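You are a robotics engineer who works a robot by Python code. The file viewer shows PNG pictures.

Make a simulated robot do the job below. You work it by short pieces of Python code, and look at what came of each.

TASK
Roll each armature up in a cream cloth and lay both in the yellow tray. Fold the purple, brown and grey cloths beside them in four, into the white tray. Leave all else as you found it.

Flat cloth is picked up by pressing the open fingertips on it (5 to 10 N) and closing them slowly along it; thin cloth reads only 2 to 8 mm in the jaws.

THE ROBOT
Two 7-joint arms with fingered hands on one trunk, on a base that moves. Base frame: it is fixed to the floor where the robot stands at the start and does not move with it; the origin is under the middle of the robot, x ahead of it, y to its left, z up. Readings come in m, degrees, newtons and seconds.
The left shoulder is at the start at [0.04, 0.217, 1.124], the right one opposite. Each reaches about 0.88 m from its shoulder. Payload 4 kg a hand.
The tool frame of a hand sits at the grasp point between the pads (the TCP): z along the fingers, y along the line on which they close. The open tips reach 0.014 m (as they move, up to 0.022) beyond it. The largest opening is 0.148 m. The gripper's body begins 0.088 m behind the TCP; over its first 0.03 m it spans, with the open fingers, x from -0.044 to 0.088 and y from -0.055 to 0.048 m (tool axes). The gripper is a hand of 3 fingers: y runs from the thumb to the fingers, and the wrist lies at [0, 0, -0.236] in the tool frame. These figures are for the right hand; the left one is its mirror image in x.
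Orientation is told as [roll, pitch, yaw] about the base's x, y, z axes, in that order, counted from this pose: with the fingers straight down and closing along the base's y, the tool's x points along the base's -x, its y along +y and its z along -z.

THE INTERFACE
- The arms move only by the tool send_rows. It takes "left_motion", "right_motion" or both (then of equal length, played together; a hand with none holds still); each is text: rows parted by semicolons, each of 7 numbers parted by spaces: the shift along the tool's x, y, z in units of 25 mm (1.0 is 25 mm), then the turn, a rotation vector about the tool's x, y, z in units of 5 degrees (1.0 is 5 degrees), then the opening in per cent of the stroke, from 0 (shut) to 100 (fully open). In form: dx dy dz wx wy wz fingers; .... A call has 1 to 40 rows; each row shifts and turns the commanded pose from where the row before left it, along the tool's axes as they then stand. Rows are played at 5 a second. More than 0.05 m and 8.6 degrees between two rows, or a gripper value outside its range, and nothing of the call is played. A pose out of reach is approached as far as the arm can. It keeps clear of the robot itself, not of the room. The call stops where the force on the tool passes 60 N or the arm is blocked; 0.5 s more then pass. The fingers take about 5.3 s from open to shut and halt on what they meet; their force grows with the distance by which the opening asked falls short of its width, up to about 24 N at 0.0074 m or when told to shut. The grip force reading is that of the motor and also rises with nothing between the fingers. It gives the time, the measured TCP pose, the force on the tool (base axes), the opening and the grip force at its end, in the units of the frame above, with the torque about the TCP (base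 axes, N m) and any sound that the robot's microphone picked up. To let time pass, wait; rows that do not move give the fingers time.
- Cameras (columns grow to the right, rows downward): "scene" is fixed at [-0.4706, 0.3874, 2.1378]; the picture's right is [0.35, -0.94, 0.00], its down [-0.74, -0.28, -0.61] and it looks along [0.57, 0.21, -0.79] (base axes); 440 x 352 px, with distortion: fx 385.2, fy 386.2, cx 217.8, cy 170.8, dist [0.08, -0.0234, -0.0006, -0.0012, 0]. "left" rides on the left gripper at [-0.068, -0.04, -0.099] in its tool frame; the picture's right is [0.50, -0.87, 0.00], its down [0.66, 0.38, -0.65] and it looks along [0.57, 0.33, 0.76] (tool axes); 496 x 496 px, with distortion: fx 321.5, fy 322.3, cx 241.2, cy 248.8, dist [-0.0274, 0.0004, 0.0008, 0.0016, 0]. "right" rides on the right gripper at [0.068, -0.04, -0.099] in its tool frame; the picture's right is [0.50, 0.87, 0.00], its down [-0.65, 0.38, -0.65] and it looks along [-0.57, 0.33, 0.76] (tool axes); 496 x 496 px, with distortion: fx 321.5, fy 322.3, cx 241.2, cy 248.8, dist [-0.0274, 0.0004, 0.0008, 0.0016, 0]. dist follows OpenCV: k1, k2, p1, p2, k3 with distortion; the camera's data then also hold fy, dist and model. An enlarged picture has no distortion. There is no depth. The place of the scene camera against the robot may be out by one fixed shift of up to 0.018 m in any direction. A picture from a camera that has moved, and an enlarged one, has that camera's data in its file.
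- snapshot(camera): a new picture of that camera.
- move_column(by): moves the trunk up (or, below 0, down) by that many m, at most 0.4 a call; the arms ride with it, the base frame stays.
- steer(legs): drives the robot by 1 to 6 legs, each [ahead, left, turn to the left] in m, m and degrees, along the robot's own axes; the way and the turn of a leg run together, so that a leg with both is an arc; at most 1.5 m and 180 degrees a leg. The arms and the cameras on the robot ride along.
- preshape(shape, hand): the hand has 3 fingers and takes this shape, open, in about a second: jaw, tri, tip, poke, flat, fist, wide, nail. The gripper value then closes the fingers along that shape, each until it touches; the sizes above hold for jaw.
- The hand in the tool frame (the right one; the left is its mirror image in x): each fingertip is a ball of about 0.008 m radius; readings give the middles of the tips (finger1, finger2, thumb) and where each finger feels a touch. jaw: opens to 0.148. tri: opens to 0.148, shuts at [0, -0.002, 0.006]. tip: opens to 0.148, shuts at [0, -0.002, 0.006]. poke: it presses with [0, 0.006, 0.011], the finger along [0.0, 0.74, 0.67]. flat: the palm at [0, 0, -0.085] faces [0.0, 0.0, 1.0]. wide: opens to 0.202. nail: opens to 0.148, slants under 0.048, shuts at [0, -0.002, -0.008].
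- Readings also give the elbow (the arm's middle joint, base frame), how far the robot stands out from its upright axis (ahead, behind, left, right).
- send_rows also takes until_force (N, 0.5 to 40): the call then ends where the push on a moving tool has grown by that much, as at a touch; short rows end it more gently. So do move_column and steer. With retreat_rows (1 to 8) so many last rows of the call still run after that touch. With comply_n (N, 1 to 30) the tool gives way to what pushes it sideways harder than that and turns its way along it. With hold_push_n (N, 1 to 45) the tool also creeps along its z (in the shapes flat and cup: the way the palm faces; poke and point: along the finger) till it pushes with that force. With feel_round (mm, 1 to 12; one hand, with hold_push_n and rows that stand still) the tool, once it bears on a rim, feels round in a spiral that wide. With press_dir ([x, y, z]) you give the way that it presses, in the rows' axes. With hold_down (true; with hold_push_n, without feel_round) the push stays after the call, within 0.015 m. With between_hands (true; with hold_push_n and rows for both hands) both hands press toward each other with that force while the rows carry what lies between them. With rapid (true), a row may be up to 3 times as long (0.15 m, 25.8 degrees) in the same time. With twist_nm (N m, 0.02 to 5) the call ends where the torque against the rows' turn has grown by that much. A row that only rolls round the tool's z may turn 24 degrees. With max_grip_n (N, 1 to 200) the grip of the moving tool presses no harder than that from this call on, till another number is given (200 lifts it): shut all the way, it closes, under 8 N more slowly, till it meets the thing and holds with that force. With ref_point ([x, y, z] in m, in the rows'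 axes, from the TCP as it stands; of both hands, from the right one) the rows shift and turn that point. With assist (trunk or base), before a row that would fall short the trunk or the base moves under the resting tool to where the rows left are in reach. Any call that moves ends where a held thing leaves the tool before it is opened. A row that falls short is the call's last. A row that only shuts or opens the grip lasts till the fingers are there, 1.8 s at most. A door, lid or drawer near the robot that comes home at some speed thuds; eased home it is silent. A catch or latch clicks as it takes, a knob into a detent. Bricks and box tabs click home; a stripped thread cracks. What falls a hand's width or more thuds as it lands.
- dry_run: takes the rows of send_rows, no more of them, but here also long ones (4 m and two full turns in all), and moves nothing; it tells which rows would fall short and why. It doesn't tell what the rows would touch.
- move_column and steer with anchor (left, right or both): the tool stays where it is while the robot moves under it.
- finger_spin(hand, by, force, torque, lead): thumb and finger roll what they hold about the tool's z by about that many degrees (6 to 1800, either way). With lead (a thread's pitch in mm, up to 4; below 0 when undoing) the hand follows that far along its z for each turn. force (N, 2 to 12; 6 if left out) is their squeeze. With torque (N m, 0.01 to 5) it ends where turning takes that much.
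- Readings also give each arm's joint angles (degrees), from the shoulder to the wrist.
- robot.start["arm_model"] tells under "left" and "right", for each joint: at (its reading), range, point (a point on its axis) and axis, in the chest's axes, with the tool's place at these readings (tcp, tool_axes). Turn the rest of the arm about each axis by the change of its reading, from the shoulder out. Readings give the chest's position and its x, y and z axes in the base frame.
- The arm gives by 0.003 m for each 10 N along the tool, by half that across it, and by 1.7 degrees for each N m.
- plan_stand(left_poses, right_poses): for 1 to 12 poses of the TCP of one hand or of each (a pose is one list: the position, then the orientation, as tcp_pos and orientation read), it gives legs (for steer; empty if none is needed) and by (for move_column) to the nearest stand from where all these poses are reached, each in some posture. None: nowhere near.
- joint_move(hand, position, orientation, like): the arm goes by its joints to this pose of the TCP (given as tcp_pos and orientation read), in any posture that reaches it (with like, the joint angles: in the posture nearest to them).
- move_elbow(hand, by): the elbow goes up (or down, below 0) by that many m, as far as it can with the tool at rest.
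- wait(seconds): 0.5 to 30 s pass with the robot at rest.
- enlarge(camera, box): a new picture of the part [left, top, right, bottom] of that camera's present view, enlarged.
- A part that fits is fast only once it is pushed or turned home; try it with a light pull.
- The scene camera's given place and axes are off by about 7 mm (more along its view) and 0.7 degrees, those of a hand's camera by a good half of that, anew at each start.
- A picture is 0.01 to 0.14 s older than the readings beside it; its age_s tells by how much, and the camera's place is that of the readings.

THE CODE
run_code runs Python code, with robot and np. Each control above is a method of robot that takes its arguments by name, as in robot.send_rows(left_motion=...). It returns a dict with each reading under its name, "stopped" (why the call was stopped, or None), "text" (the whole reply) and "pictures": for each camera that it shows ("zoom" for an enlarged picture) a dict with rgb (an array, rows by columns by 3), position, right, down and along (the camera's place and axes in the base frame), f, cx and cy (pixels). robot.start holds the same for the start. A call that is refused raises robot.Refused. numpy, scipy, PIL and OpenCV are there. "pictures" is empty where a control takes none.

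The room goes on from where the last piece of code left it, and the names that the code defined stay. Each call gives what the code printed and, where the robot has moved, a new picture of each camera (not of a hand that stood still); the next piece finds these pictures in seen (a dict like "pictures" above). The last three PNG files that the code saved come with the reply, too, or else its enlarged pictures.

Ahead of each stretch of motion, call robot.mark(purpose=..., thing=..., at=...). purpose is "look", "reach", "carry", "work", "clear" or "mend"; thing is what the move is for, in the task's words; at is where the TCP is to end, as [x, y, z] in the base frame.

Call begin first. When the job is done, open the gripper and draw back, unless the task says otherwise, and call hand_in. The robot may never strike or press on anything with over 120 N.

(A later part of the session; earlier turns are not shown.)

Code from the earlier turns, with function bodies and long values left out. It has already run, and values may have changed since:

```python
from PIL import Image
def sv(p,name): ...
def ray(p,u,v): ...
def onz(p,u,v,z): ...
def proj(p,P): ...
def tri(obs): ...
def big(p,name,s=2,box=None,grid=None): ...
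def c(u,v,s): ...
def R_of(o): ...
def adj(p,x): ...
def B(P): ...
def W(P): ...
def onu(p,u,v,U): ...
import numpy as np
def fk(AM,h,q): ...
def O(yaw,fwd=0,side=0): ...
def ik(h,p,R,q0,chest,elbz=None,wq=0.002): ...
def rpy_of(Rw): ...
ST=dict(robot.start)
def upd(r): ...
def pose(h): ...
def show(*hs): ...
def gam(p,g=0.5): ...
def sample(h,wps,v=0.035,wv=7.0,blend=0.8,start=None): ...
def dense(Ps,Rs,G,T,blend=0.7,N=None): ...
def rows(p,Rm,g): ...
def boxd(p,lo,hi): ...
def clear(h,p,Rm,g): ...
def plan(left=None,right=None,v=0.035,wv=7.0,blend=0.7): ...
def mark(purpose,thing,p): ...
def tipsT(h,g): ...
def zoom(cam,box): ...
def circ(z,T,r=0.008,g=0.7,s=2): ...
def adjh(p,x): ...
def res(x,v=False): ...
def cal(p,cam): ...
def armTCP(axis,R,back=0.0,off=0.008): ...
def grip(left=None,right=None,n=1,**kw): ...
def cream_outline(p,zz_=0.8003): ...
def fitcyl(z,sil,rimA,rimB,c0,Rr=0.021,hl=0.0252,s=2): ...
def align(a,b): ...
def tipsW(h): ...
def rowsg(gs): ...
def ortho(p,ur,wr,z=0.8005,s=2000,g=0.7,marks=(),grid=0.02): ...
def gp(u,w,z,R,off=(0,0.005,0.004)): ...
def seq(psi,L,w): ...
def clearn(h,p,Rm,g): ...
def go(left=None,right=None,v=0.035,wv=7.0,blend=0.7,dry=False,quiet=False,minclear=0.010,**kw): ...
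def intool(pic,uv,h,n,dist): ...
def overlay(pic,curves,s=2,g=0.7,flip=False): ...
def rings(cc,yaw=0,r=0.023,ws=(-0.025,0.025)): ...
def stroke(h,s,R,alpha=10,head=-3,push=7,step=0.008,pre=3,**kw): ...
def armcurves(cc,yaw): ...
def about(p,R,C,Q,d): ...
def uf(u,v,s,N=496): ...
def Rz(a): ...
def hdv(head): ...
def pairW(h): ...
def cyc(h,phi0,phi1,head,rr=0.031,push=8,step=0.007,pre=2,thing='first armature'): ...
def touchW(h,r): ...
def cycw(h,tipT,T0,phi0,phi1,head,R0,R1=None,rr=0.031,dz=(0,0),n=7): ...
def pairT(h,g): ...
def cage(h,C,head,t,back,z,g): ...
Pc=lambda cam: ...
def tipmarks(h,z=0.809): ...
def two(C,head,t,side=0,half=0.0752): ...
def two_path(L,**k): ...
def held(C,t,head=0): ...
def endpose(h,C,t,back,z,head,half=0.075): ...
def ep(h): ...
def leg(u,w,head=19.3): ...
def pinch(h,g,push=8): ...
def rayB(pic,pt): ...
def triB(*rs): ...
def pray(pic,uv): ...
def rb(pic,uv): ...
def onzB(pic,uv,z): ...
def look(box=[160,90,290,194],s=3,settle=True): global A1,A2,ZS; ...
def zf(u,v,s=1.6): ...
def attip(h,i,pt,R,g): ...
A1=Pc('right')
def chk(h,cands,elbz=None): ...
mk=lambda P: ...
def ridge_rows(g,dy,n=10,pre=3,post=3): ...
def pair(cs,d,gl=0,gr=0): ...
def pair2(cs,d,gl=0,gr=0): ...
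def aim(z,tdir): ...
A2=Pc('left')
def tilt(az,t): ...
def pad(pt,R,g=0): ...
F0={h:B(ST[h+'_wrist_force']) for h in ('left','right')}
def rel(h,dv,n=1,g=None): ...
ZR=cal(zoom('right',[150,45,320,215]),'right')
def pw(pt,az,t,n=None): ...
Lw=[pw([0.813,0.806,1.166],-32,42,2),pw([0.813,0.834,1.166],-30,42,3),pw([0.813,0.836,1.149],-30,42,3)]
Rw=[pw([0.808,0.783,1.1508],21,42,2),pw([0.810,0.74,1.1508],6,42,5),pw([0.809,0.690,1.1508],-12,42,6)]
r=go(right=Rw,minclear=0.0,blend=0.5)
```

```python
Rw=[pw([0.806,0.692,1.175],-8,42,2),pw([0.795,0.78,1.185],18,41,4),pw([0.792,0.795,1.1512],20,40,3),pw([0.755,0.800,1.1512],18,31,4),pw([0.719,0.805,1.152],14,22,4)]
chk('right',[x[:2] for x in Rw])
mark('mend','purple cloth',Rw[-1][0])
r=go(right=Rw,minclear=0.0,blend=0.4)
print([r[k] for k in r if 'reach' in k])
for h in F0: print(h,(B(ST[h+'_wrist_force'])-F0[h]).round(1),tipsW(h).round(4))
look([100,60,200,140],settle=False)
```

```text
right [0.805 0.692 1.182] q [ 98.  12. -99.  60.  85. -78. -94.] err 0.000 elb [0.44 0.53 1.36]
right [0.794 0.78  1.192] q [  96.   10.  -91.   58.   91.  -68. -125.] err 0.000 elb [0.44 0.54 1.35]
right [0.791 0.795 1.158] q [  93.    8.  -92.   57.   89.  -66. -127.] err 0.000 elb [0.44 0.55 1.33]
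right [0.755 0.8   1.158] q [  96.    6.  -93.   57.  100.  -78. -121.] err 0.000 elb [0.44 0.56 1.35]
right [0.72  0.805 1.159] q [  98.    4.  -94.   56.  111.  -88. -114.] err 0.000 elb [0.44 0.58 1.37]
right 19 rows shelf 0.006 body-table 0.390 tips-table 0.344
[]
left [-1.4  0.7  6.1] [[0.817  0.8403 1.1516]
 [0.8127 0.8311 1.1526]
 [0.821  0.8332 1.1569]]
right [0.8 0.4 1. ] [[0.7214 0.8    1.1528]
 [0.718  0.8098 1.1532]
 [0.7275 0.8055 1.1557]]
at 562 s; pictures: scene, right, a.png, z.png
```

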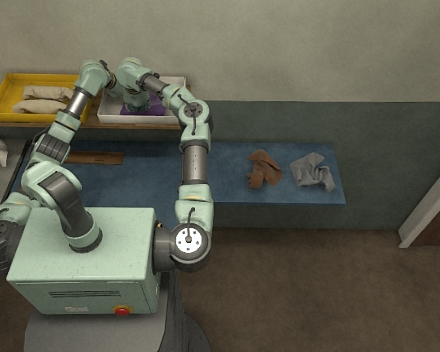

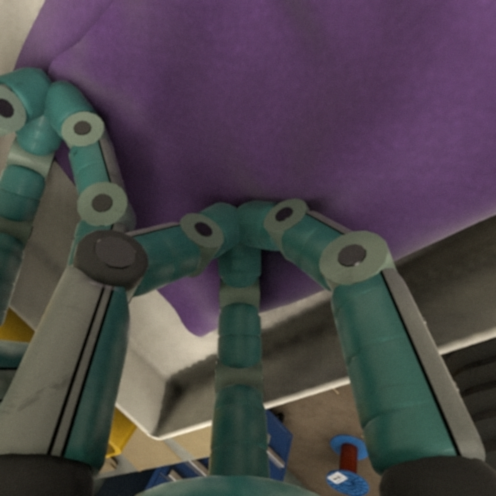

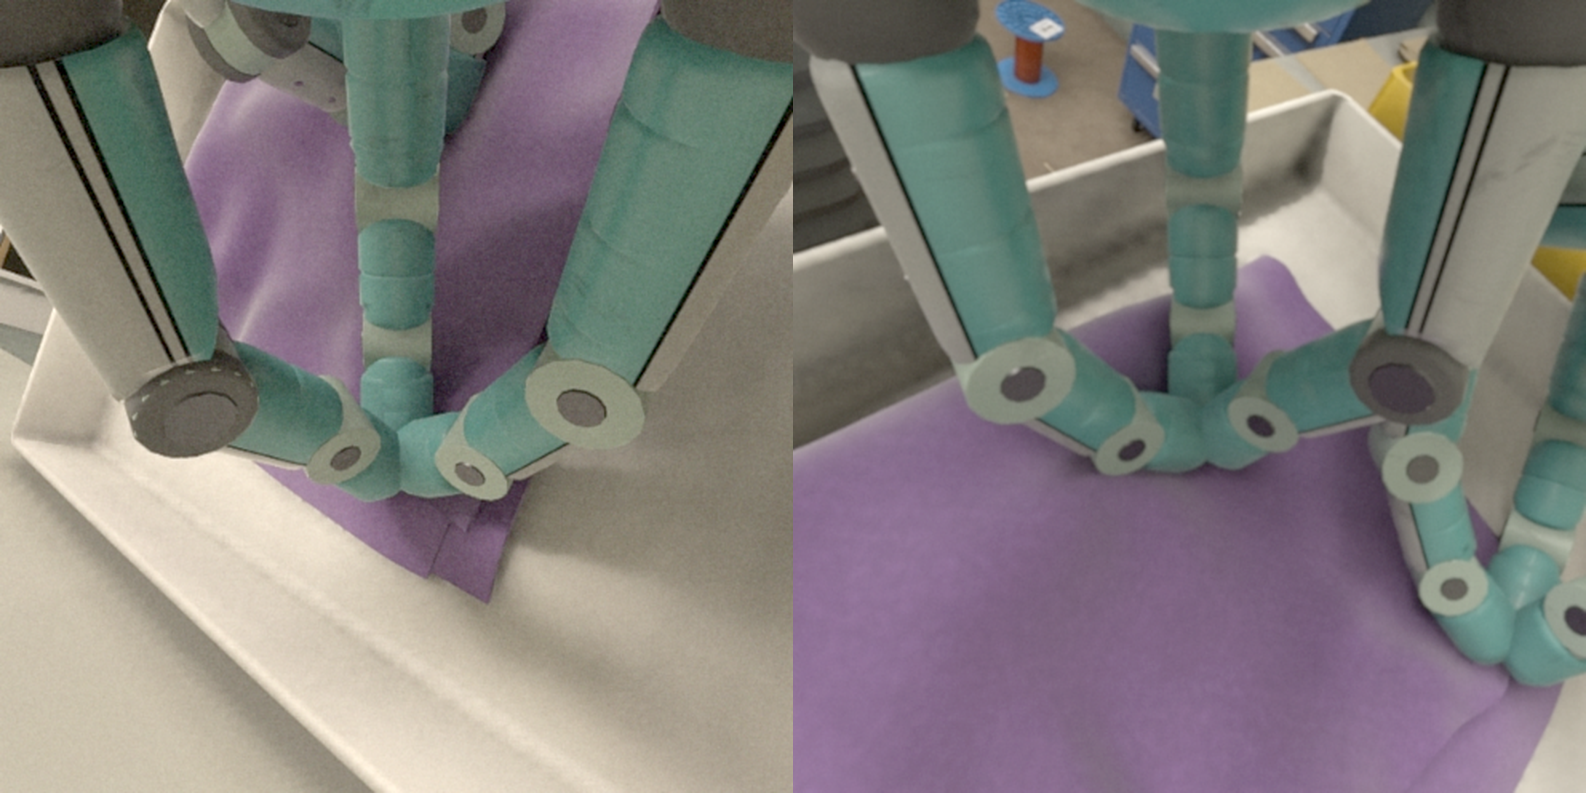

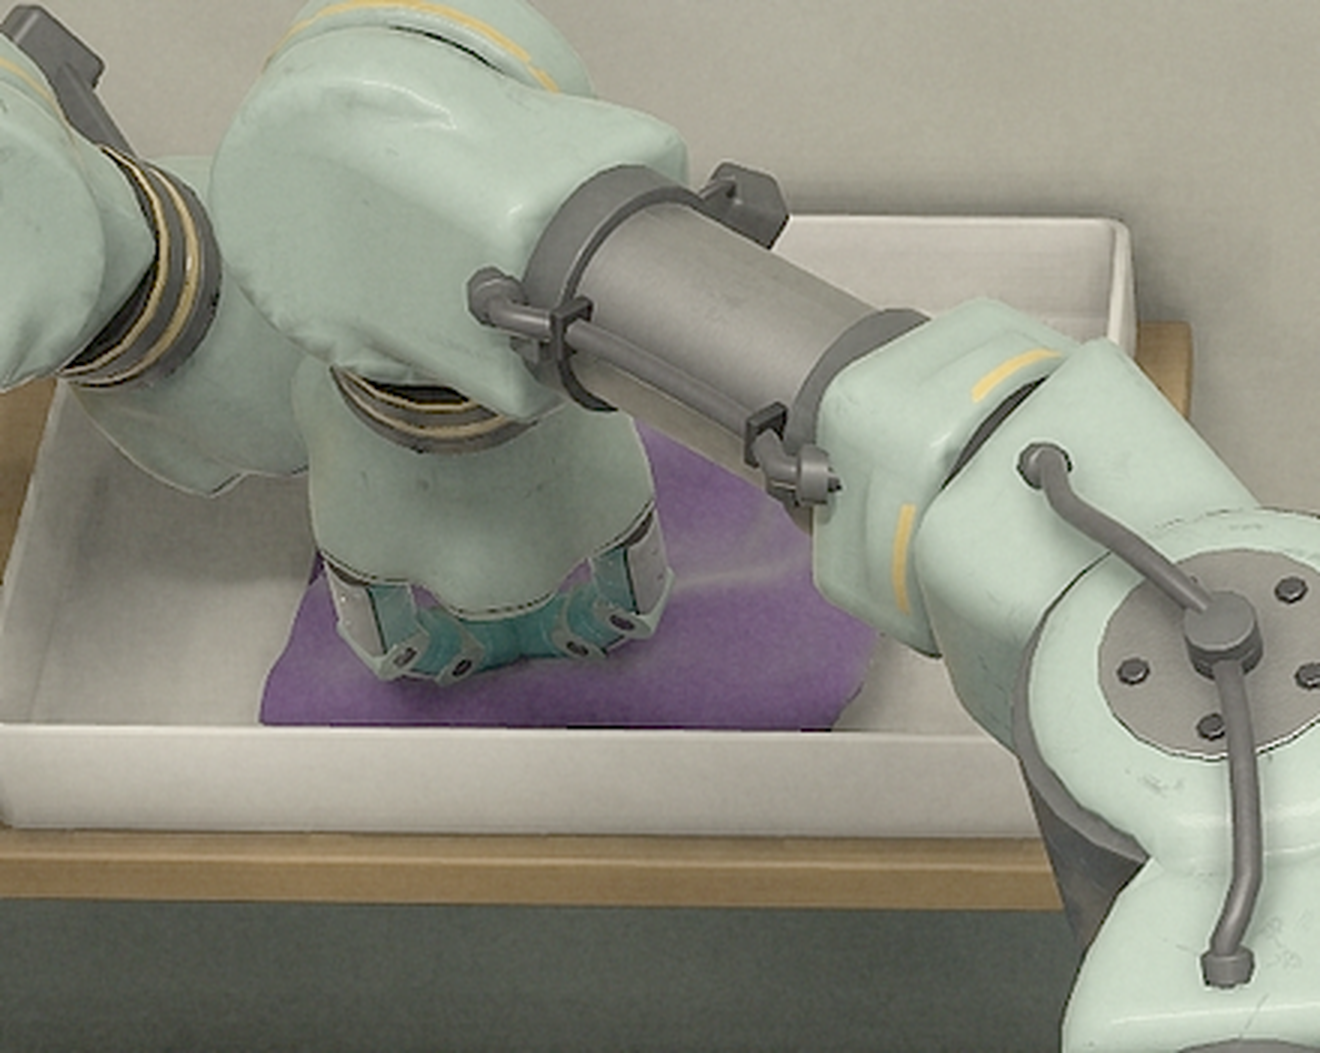

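```python
ZB2=cal(zoom('scene',[236,144,296,192]),'scene'); ZG2=cal(zoom('scene',[283,147,343,195]),'scene')
Image.fromarray(overlay(ZB2,[],3,0.55)).save('a.png')
Image.fromarray(overlay(ZG2,[],3,0.6)).save('z.png')
Image.fromarray(ortho(ZB2,(0.56,0.87),(0.19,0.45),z=0.805,s=3500,g=0.55)).save('o.png')
```

```text
at 564 s; pictures: a.png, z.png, o.png
```

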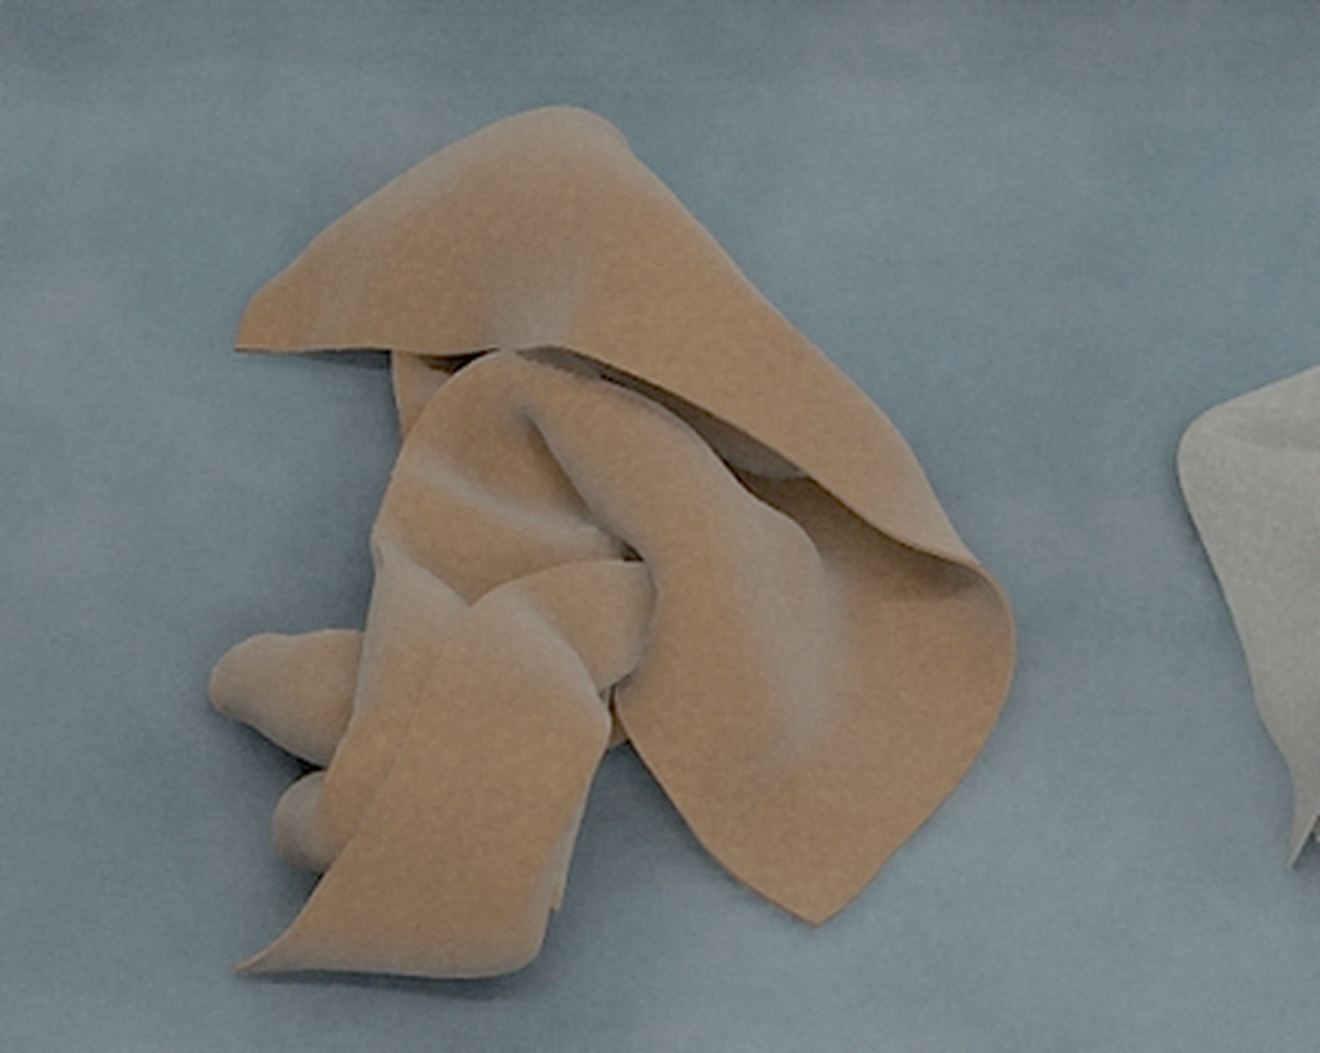

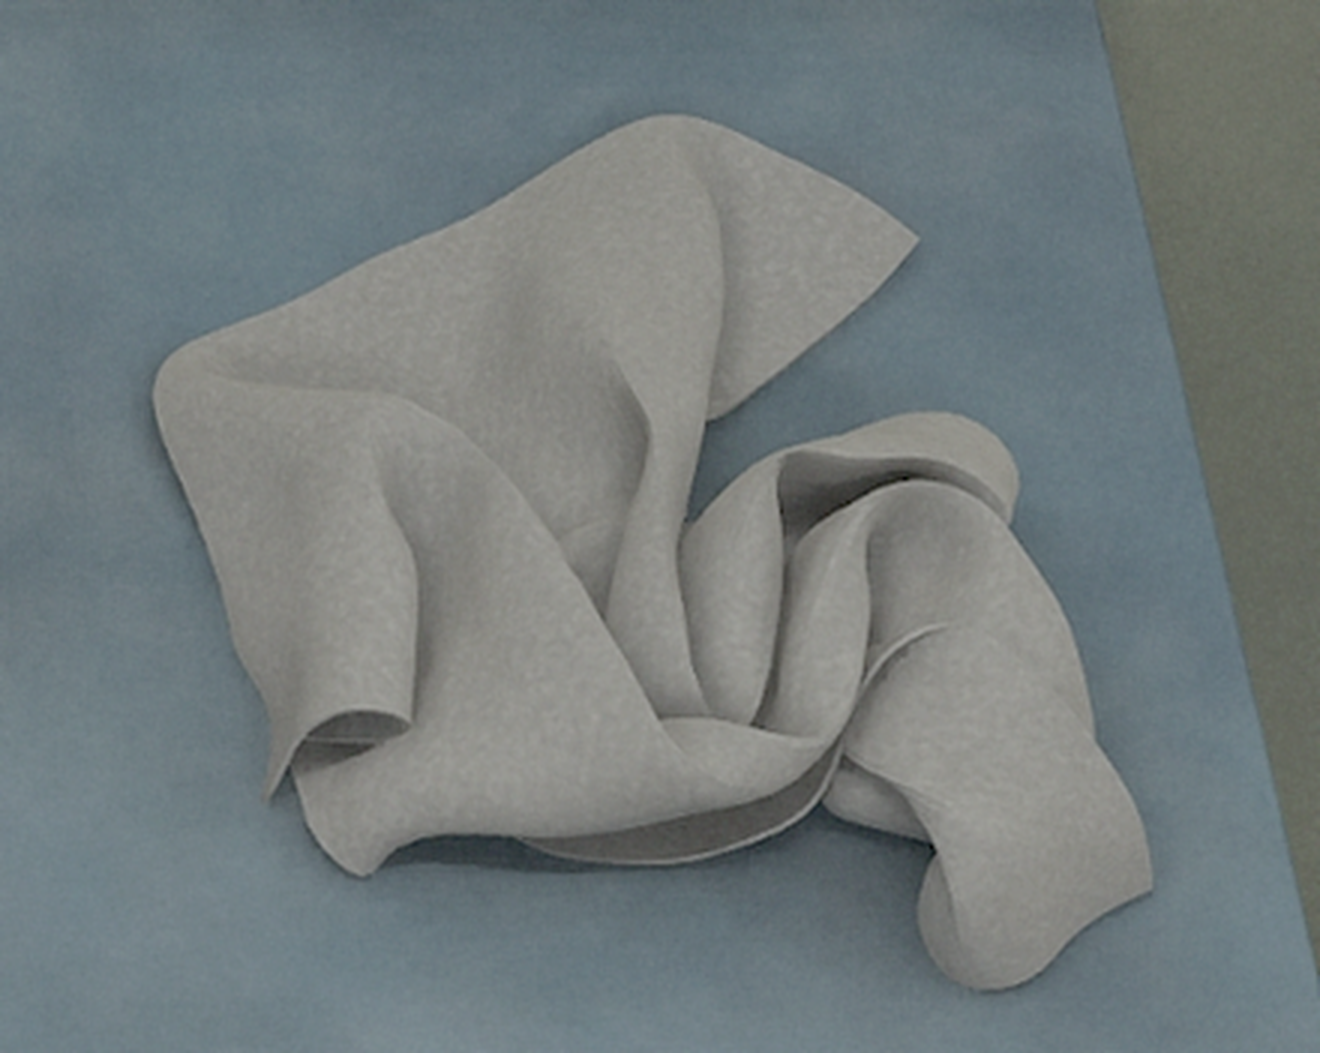

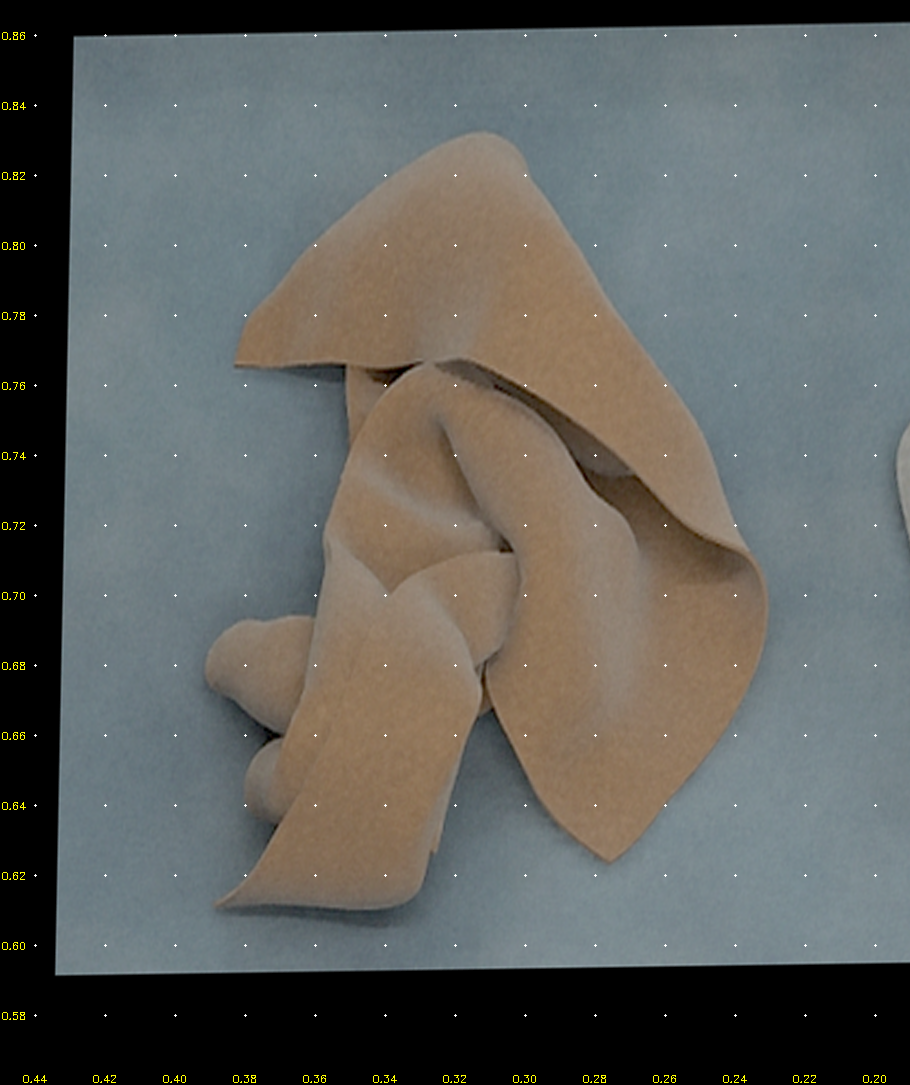

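```python
Lw=[(pose('left')[0]+[-0.006,0.004,0.035],tilt(-30,42),0),([0.68,0.90,1.255],O(-280,38,-10),0.03),([0.53,0.91,1.235],O(-260,30),0.05)]
Rw=[(pose('right')[0]+[0.003,-0.008,0.04],tilt(14,24),0),([0.65,0.735,1.255],O(70,28),0.03),([0.53,0.72,1.235],O(30,28),0.05)]
chk('left',[x[:2] for x in Lw]); chk('right',[x[:2] for x in Rw])
mark('clear','purple cloth',Rw[-1][0])
r=go(left=Lw,right=Rw,minclear=0.0,v=0.03)
print([r[k] for k in r if 'reach' in k]); show()
look([100,60,200,140])
```

```text
left [0.806 0.842 1.193] q [  76.    4.  -35.   53.   70.  -92. -154.] err 0.000 elb [0.44 1.02 1.25]
left [0.68  0.9   1.255] q [  83.   24.  -55.   95.   95. -119.  -90.] err 0.000 elb [0.42 1.14 1.29]
left [0.53  0.91  1.235] q [ 102.   33.  -80.  122.  119. -121.  -42.] err 0.000 elb [0.39 1.18 1.39]
right [0.723 0.797 1.199] q [ 102.    5.  -95.   57.  113.  -89. -114.] err 0.000 elb [0.44 0.57 1.39]
right [0.65  0.735 1.255] q [ 118.   17. -106.   87.  116.  -88.  -64.] err 0.000 elb [0.4  0.49 1.47]
right [0.53  0.72  1.235] q [ 130.   22. -115.  117.  114.  -80.   -5.] err 0.000 elb [0.35 0.46 1.53]
left 15 rows shelf 0.006 body-table 0.389 tips-table 0.343
right 15 rows shelf 0.027 body-table 0.410 tips-table 0.344
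[]
t 568.0 stopped None base [0.0371 0.793 ] 19.3 chest z 1.3139
left [0.5301 0.909  1.2318] rpy [-29.3   5.   98.4] F [2.1 0.9 0.8] w 0.0502 g 0.1 q [  94.   31.  -69.  123.  126. -137.  -33.] elb [0.4  1.17 1.35]
right [0.5304 0.7198 1.2348] rpy [-14.8 -23.6  33.2] F [ 0.3 -0.  -1.3] w 0.0485 g 0.1 q [ 129.   23. -113.  118.  114.  -82.   -4.] elb [0.35 0.46 1.52]
at 568 s; pictures: scene, right, left, a.png, z.png
```

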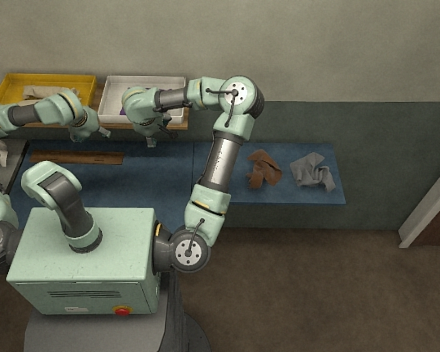

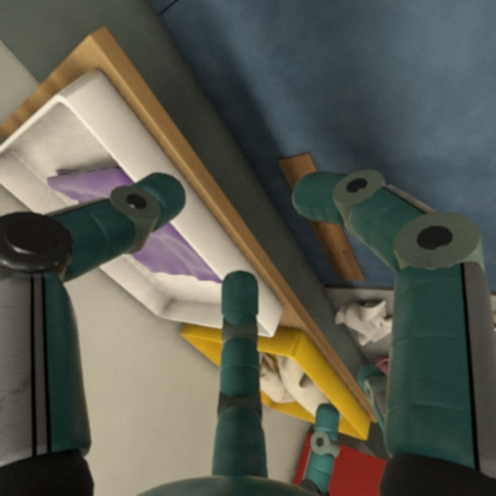

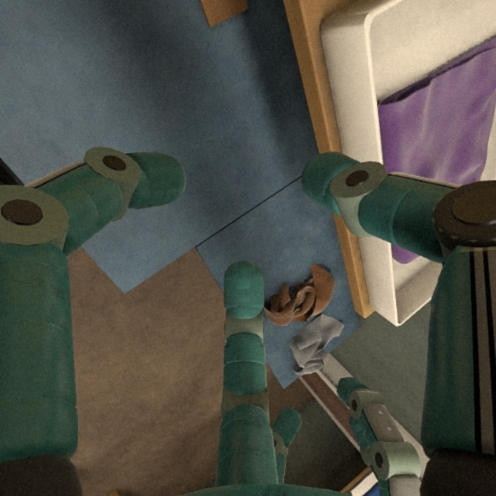

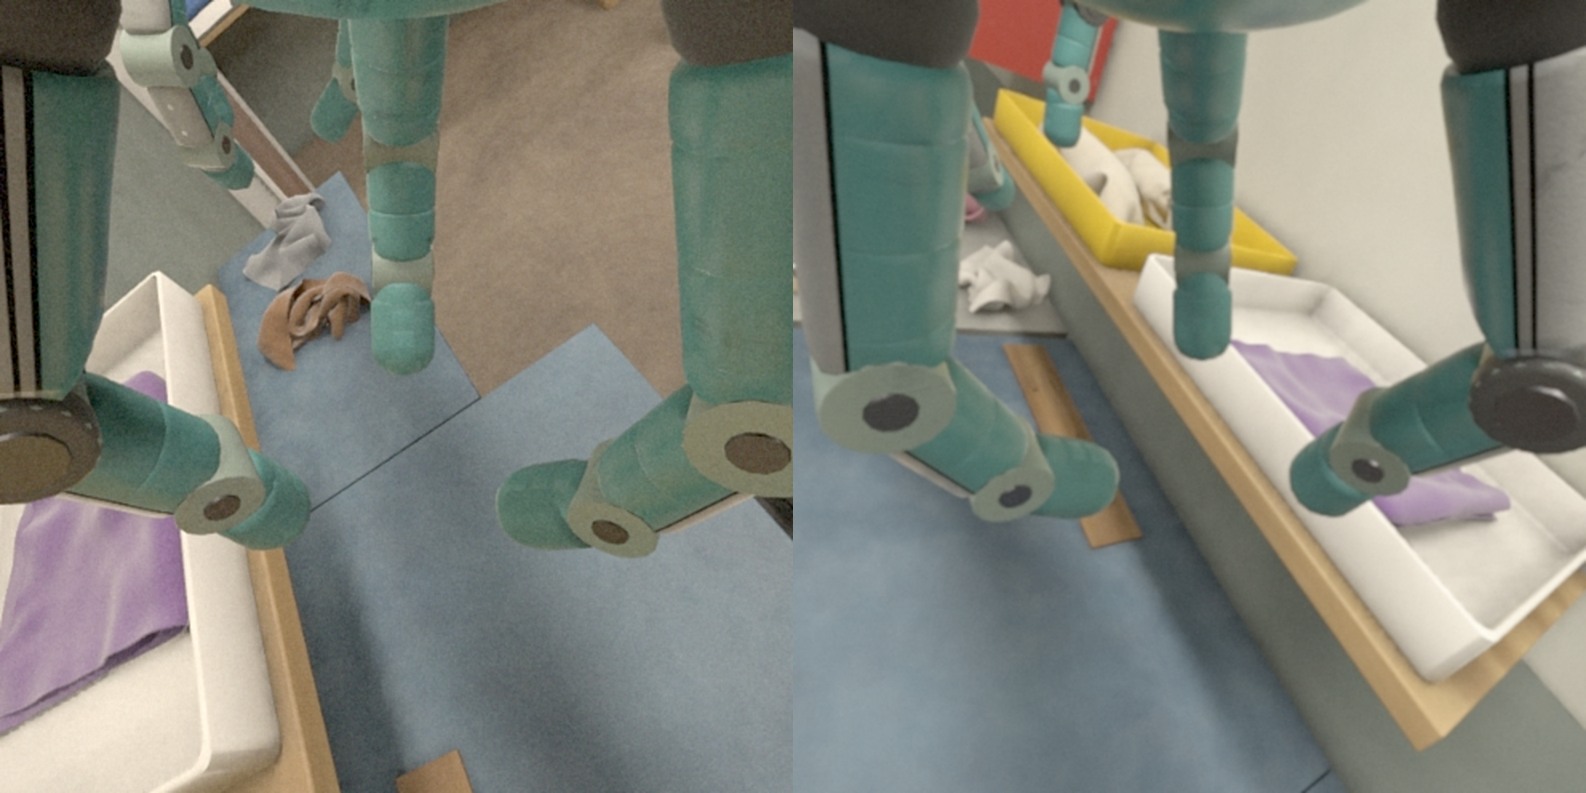

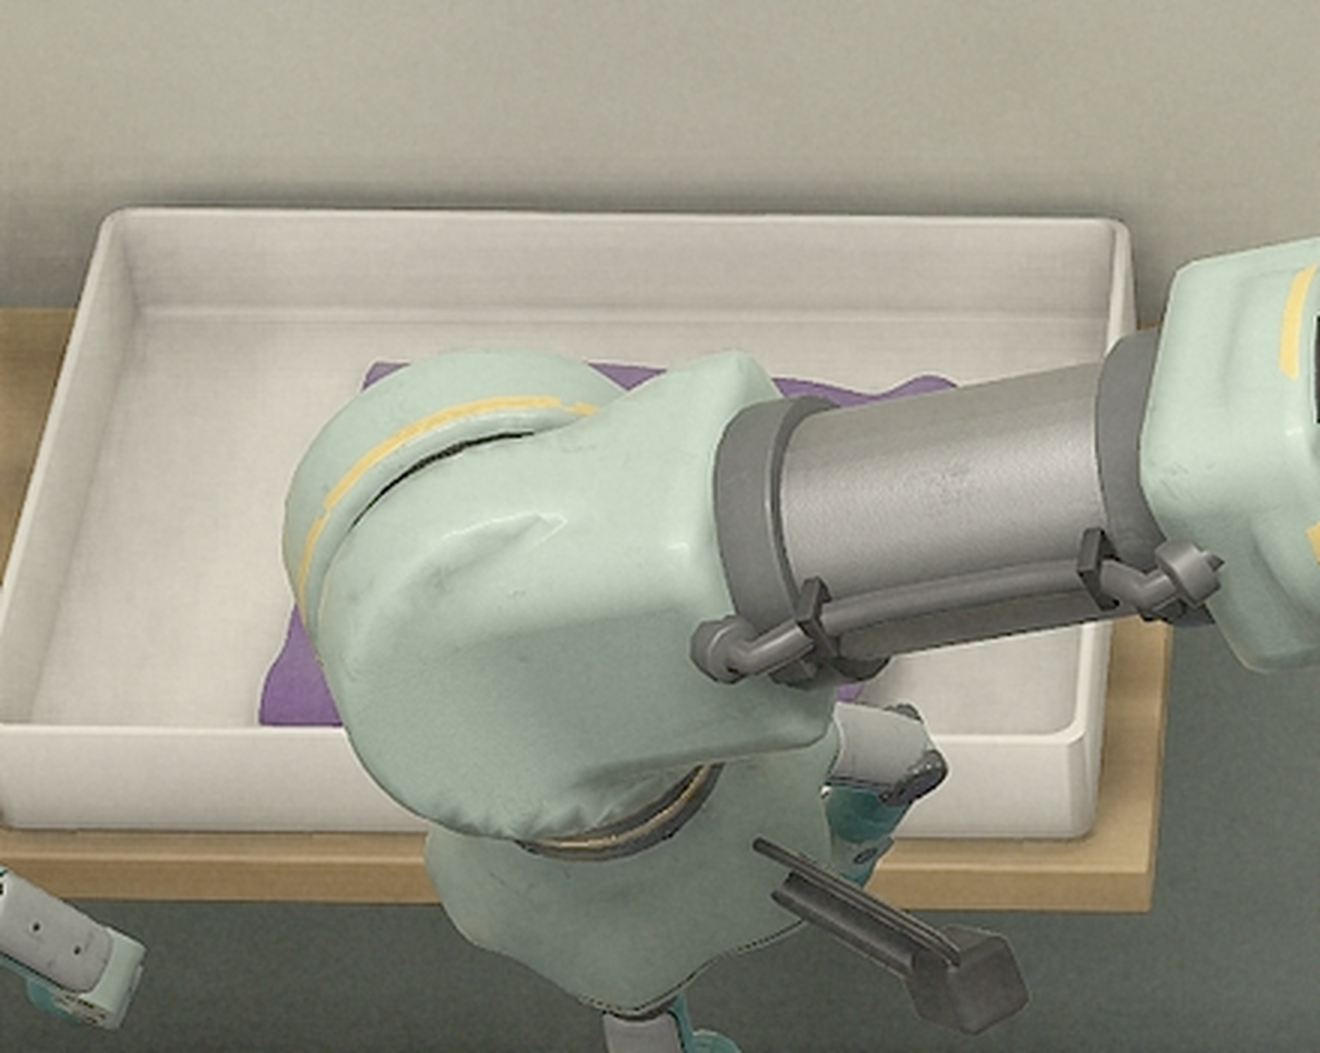

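```python
mark('reach','brown cloth',[0.663,0.367,1.07])
l1=leg(0.07,0.32); print(l1)
r=upd(robot.steer(legs=[l1,[0.10,-0.07,0]])); print(r['stopped'])
r=upd(robot.move_column(by=-0.16)); show()
look([100,60,200,140])
print(ST['stands out'])
```

```text
[0.0329, -0.473, 0.0]
None
t 575.3 stopped None base [0.1727 0.2491] 19.5 chest z 1.154
left [0.6633 0.3638 1.0724] rpy [-29.3   5.   98.3] F [2.4 0.9 1.2] w 0.0502 g 0.0 q [  94.   31.  -68.  123.  127. -138.  -33.] elb [0.54 0.63 1.19]
right [0.6628 0.1743 1.076 ] rpy [-14.9 -23.9  33. ] F [-0.2 -0.8 -1.8] w 0.0486 g 0.0 q [ 129.   23. -113.  118.  114.  -82.   -3.] elb [ 0.49 -0.09  1.37]
[0.54, 0.28, 0.45, 0.4]
at 575 s; pictures: scene, right, left, a.png, z.png
```

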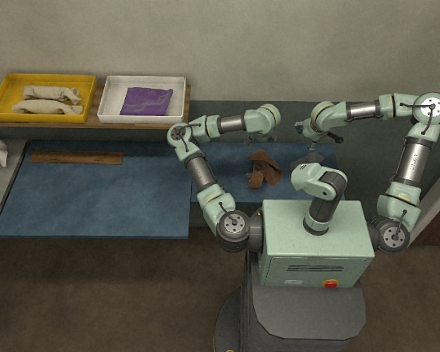

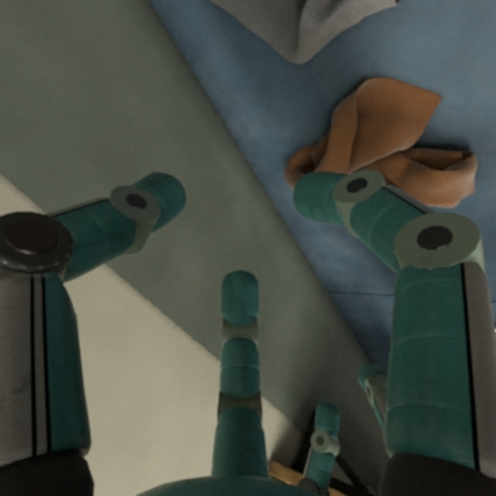

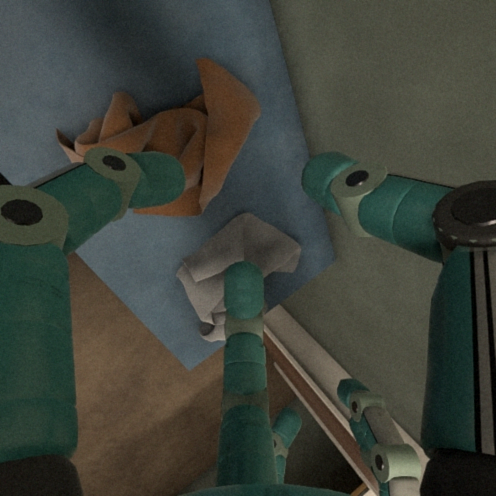

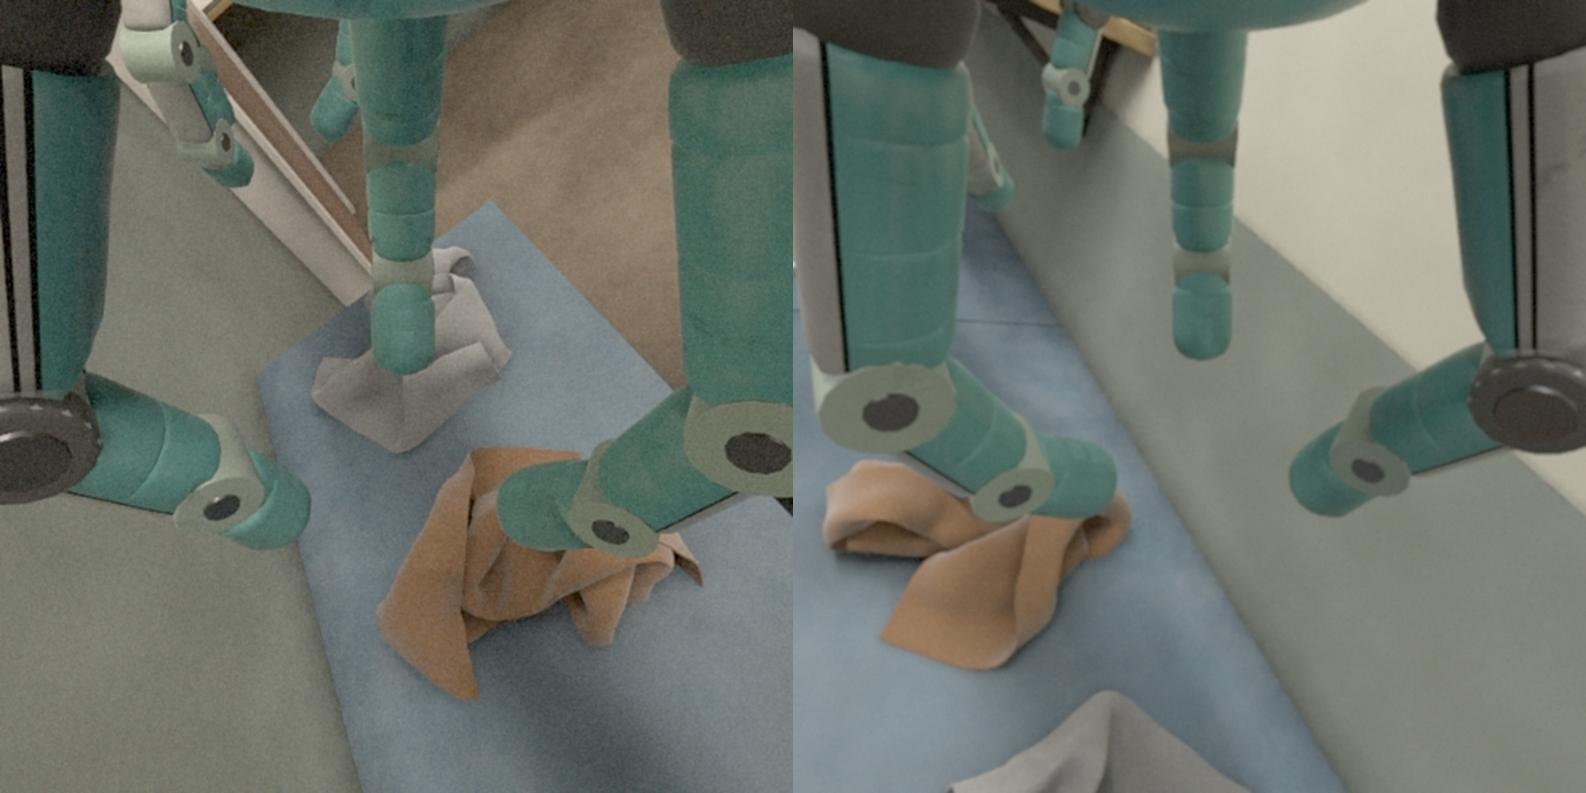

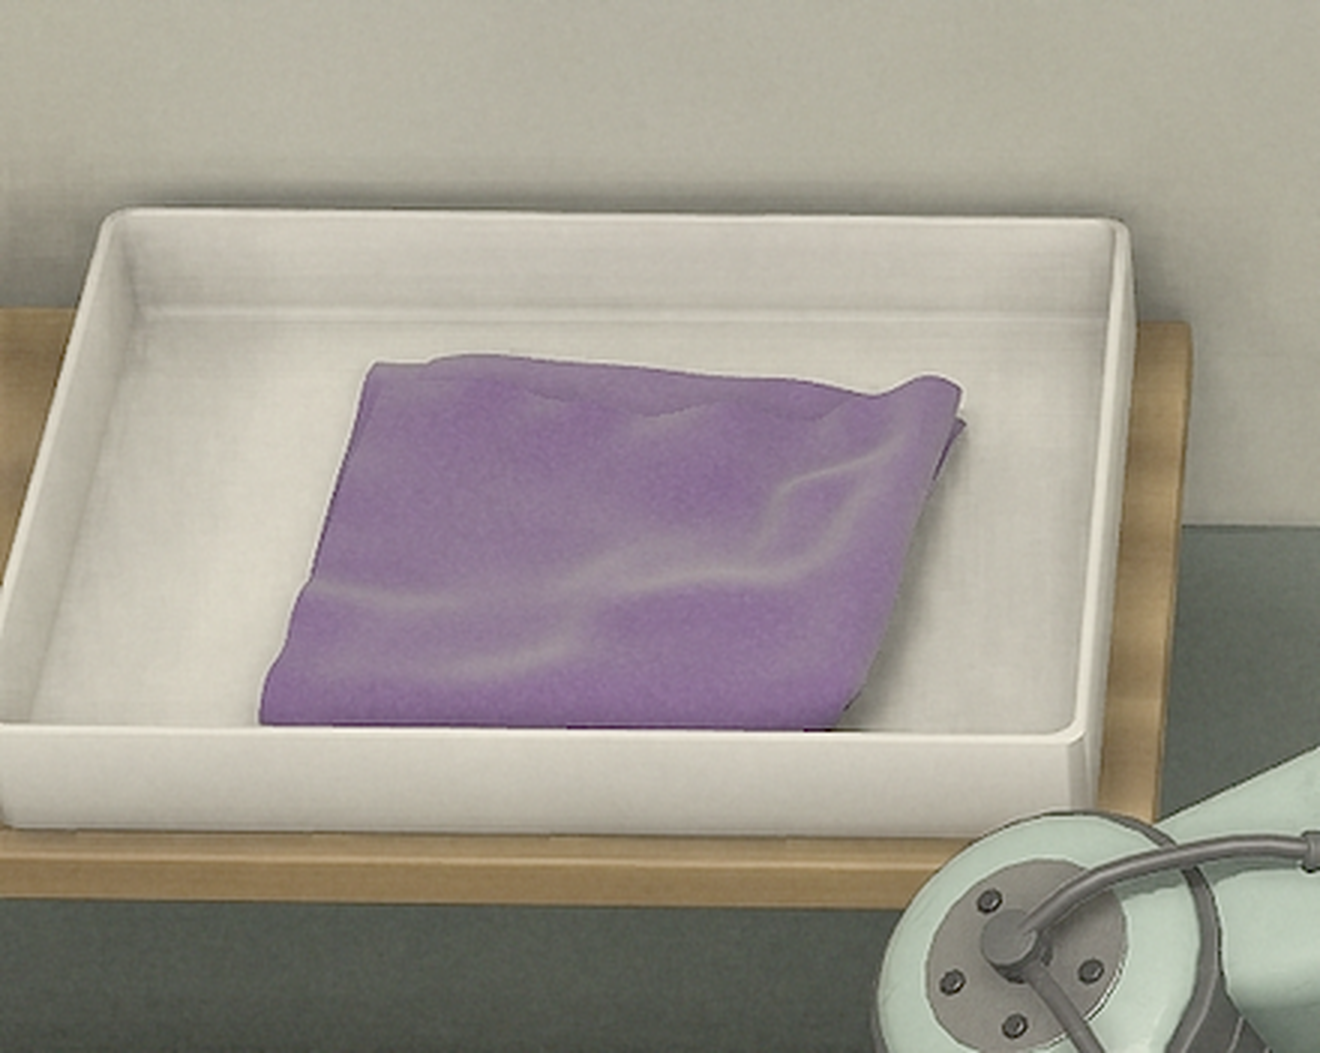

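```python
ZR=cal(zoom('right',[280,50,490,260]),'right'); ZL=cal(zoom('left',[140,45,290,195]),'left')
Image.fromarray(overlay(ZR,[],2,0.45)).save('a.png')
Image.fromarray(overlay(ZL,[],2,0.45)).save('z.png')
print('B1',*triB(rb(A2,uf(470,700,1.6)),rb(ZB2,c(237,349,3))))
print('B2',*triB(rb(A1,zf(881,637)),rb(ZB2,c(819,925,3))))
```

```text
B1 [0.7821 0.3797 0.7851] [0.0009, 0.0009]
B2 [0.6267 0.2749 0.8014] [0.0005, 0.0005]
at 575 s; pictures: a.png, z.png
```

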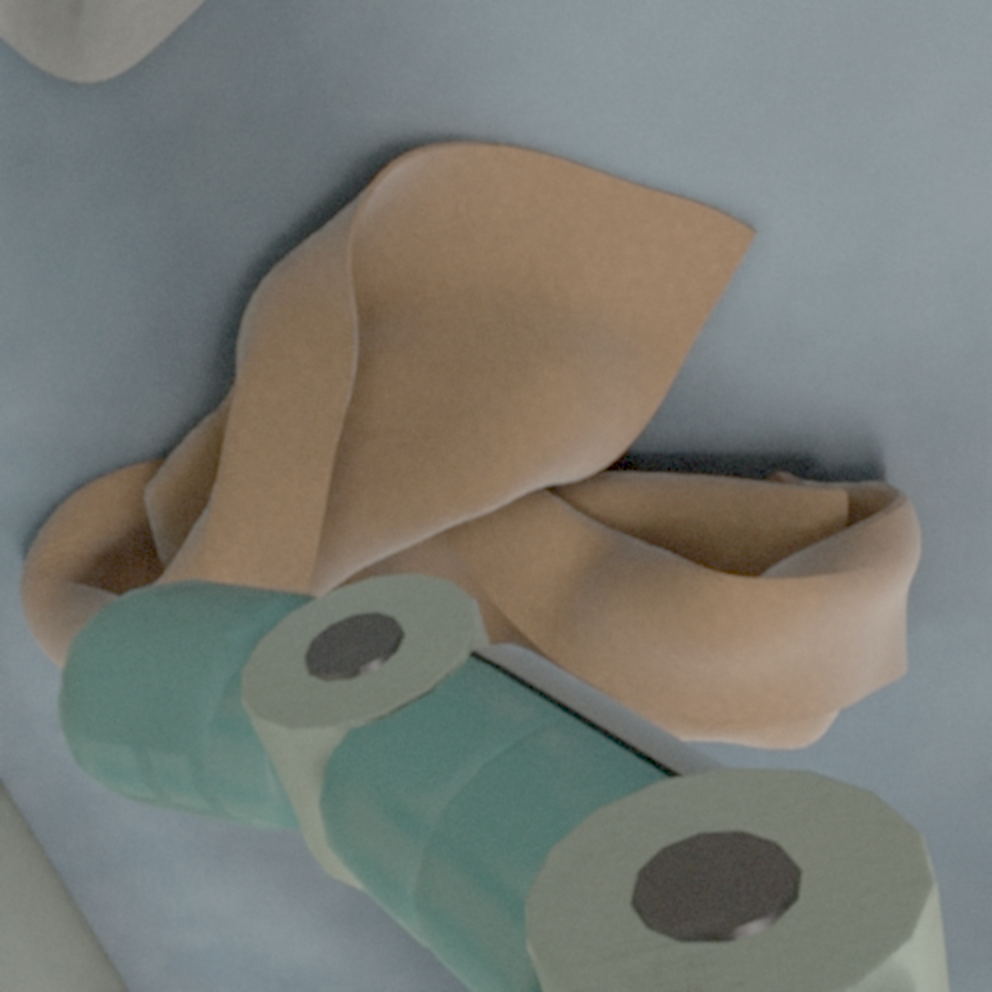

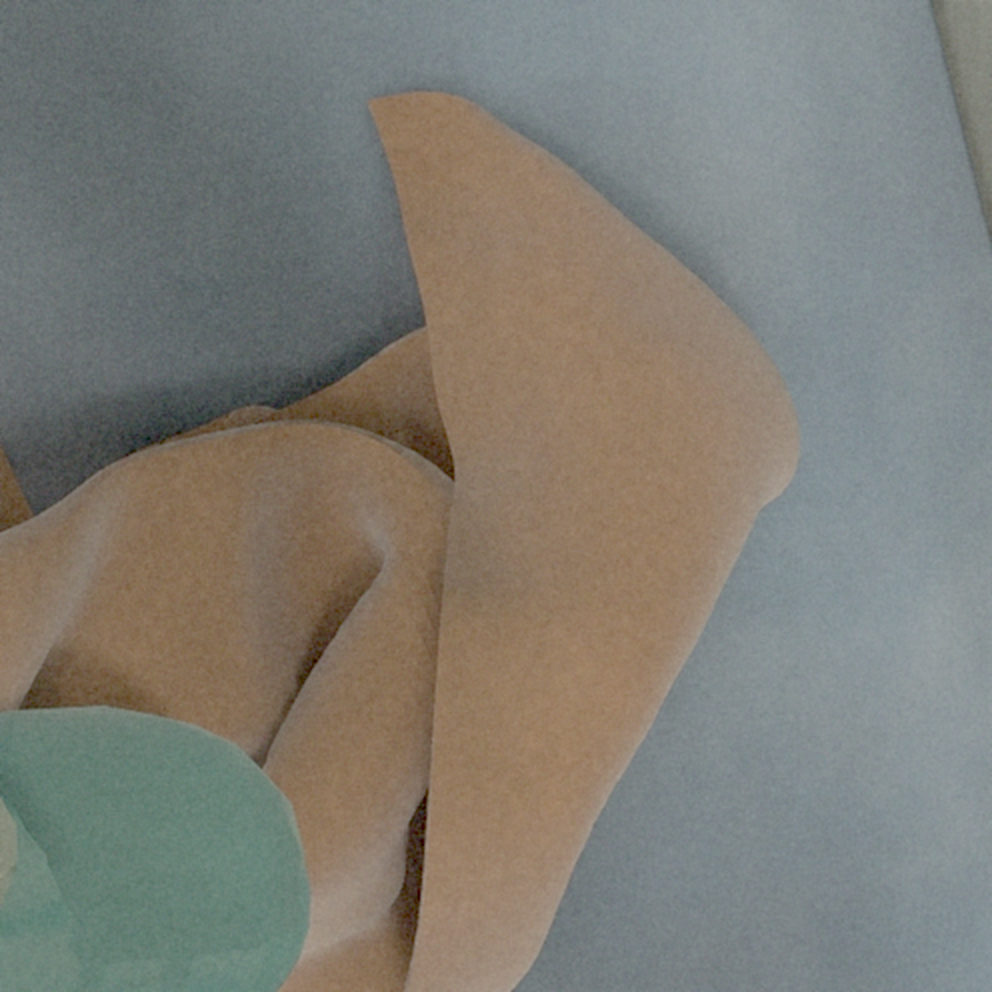

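```python
print('B1',*triB(rb(ZL,c(369,102,2)),rb(ZB2,c(237,349,3))))
print('B2',*triB(rb(ZR,c(756,232,2)),rb(ZB2,c(819,925,3))))
print('B1 z', onzB(ZL,c(369,102,2),0.801), onzB(ZB2,c(237,349,3),0.801))
print('B2 z', onzB(ZR,c(756,232,2),0.801), onzB(ZB2,c(819,925,3),0.801))
print('kink',*triB(rb(ZL,c(465,99,2)),rb(ZB2,c(255,295,3))))
print('edge',*triB(rb(ZL,c(455,482,2)),rb(ZB2,c(510,348,3))))
Image.fromarray(np.hstack([ortho(ZL,(0.70,0.86),(0.27,0.42),z=0.803,s=4500,g=0.5,grid=0.01),ortho(ZR,(0.58,0.74),(0.21,0.36),z=0.801,s=4500,g=0.5,grid=0.01)])).save('o.png')
```

```text
B1 [0.7692 0.3822 0.8007] [0.0, 0.0]
B2 [0.6255 0.2749 0.8026] [0.0002, 0.0002]
B1 z [0.7691 0.3822 0.801 ] [0.7689 0.3822 0.801 ]
B2 z [0.6259 0.2759 0.801 ] [0.6265 0.2745 0.801 ]
kink [0.7852 0.3768 0.799 ] [0.001, 0.001]
edge [0.7494 0.3309 0.8254] [0.0012, 0.0012]
at 575 s; pictures: o.png
```

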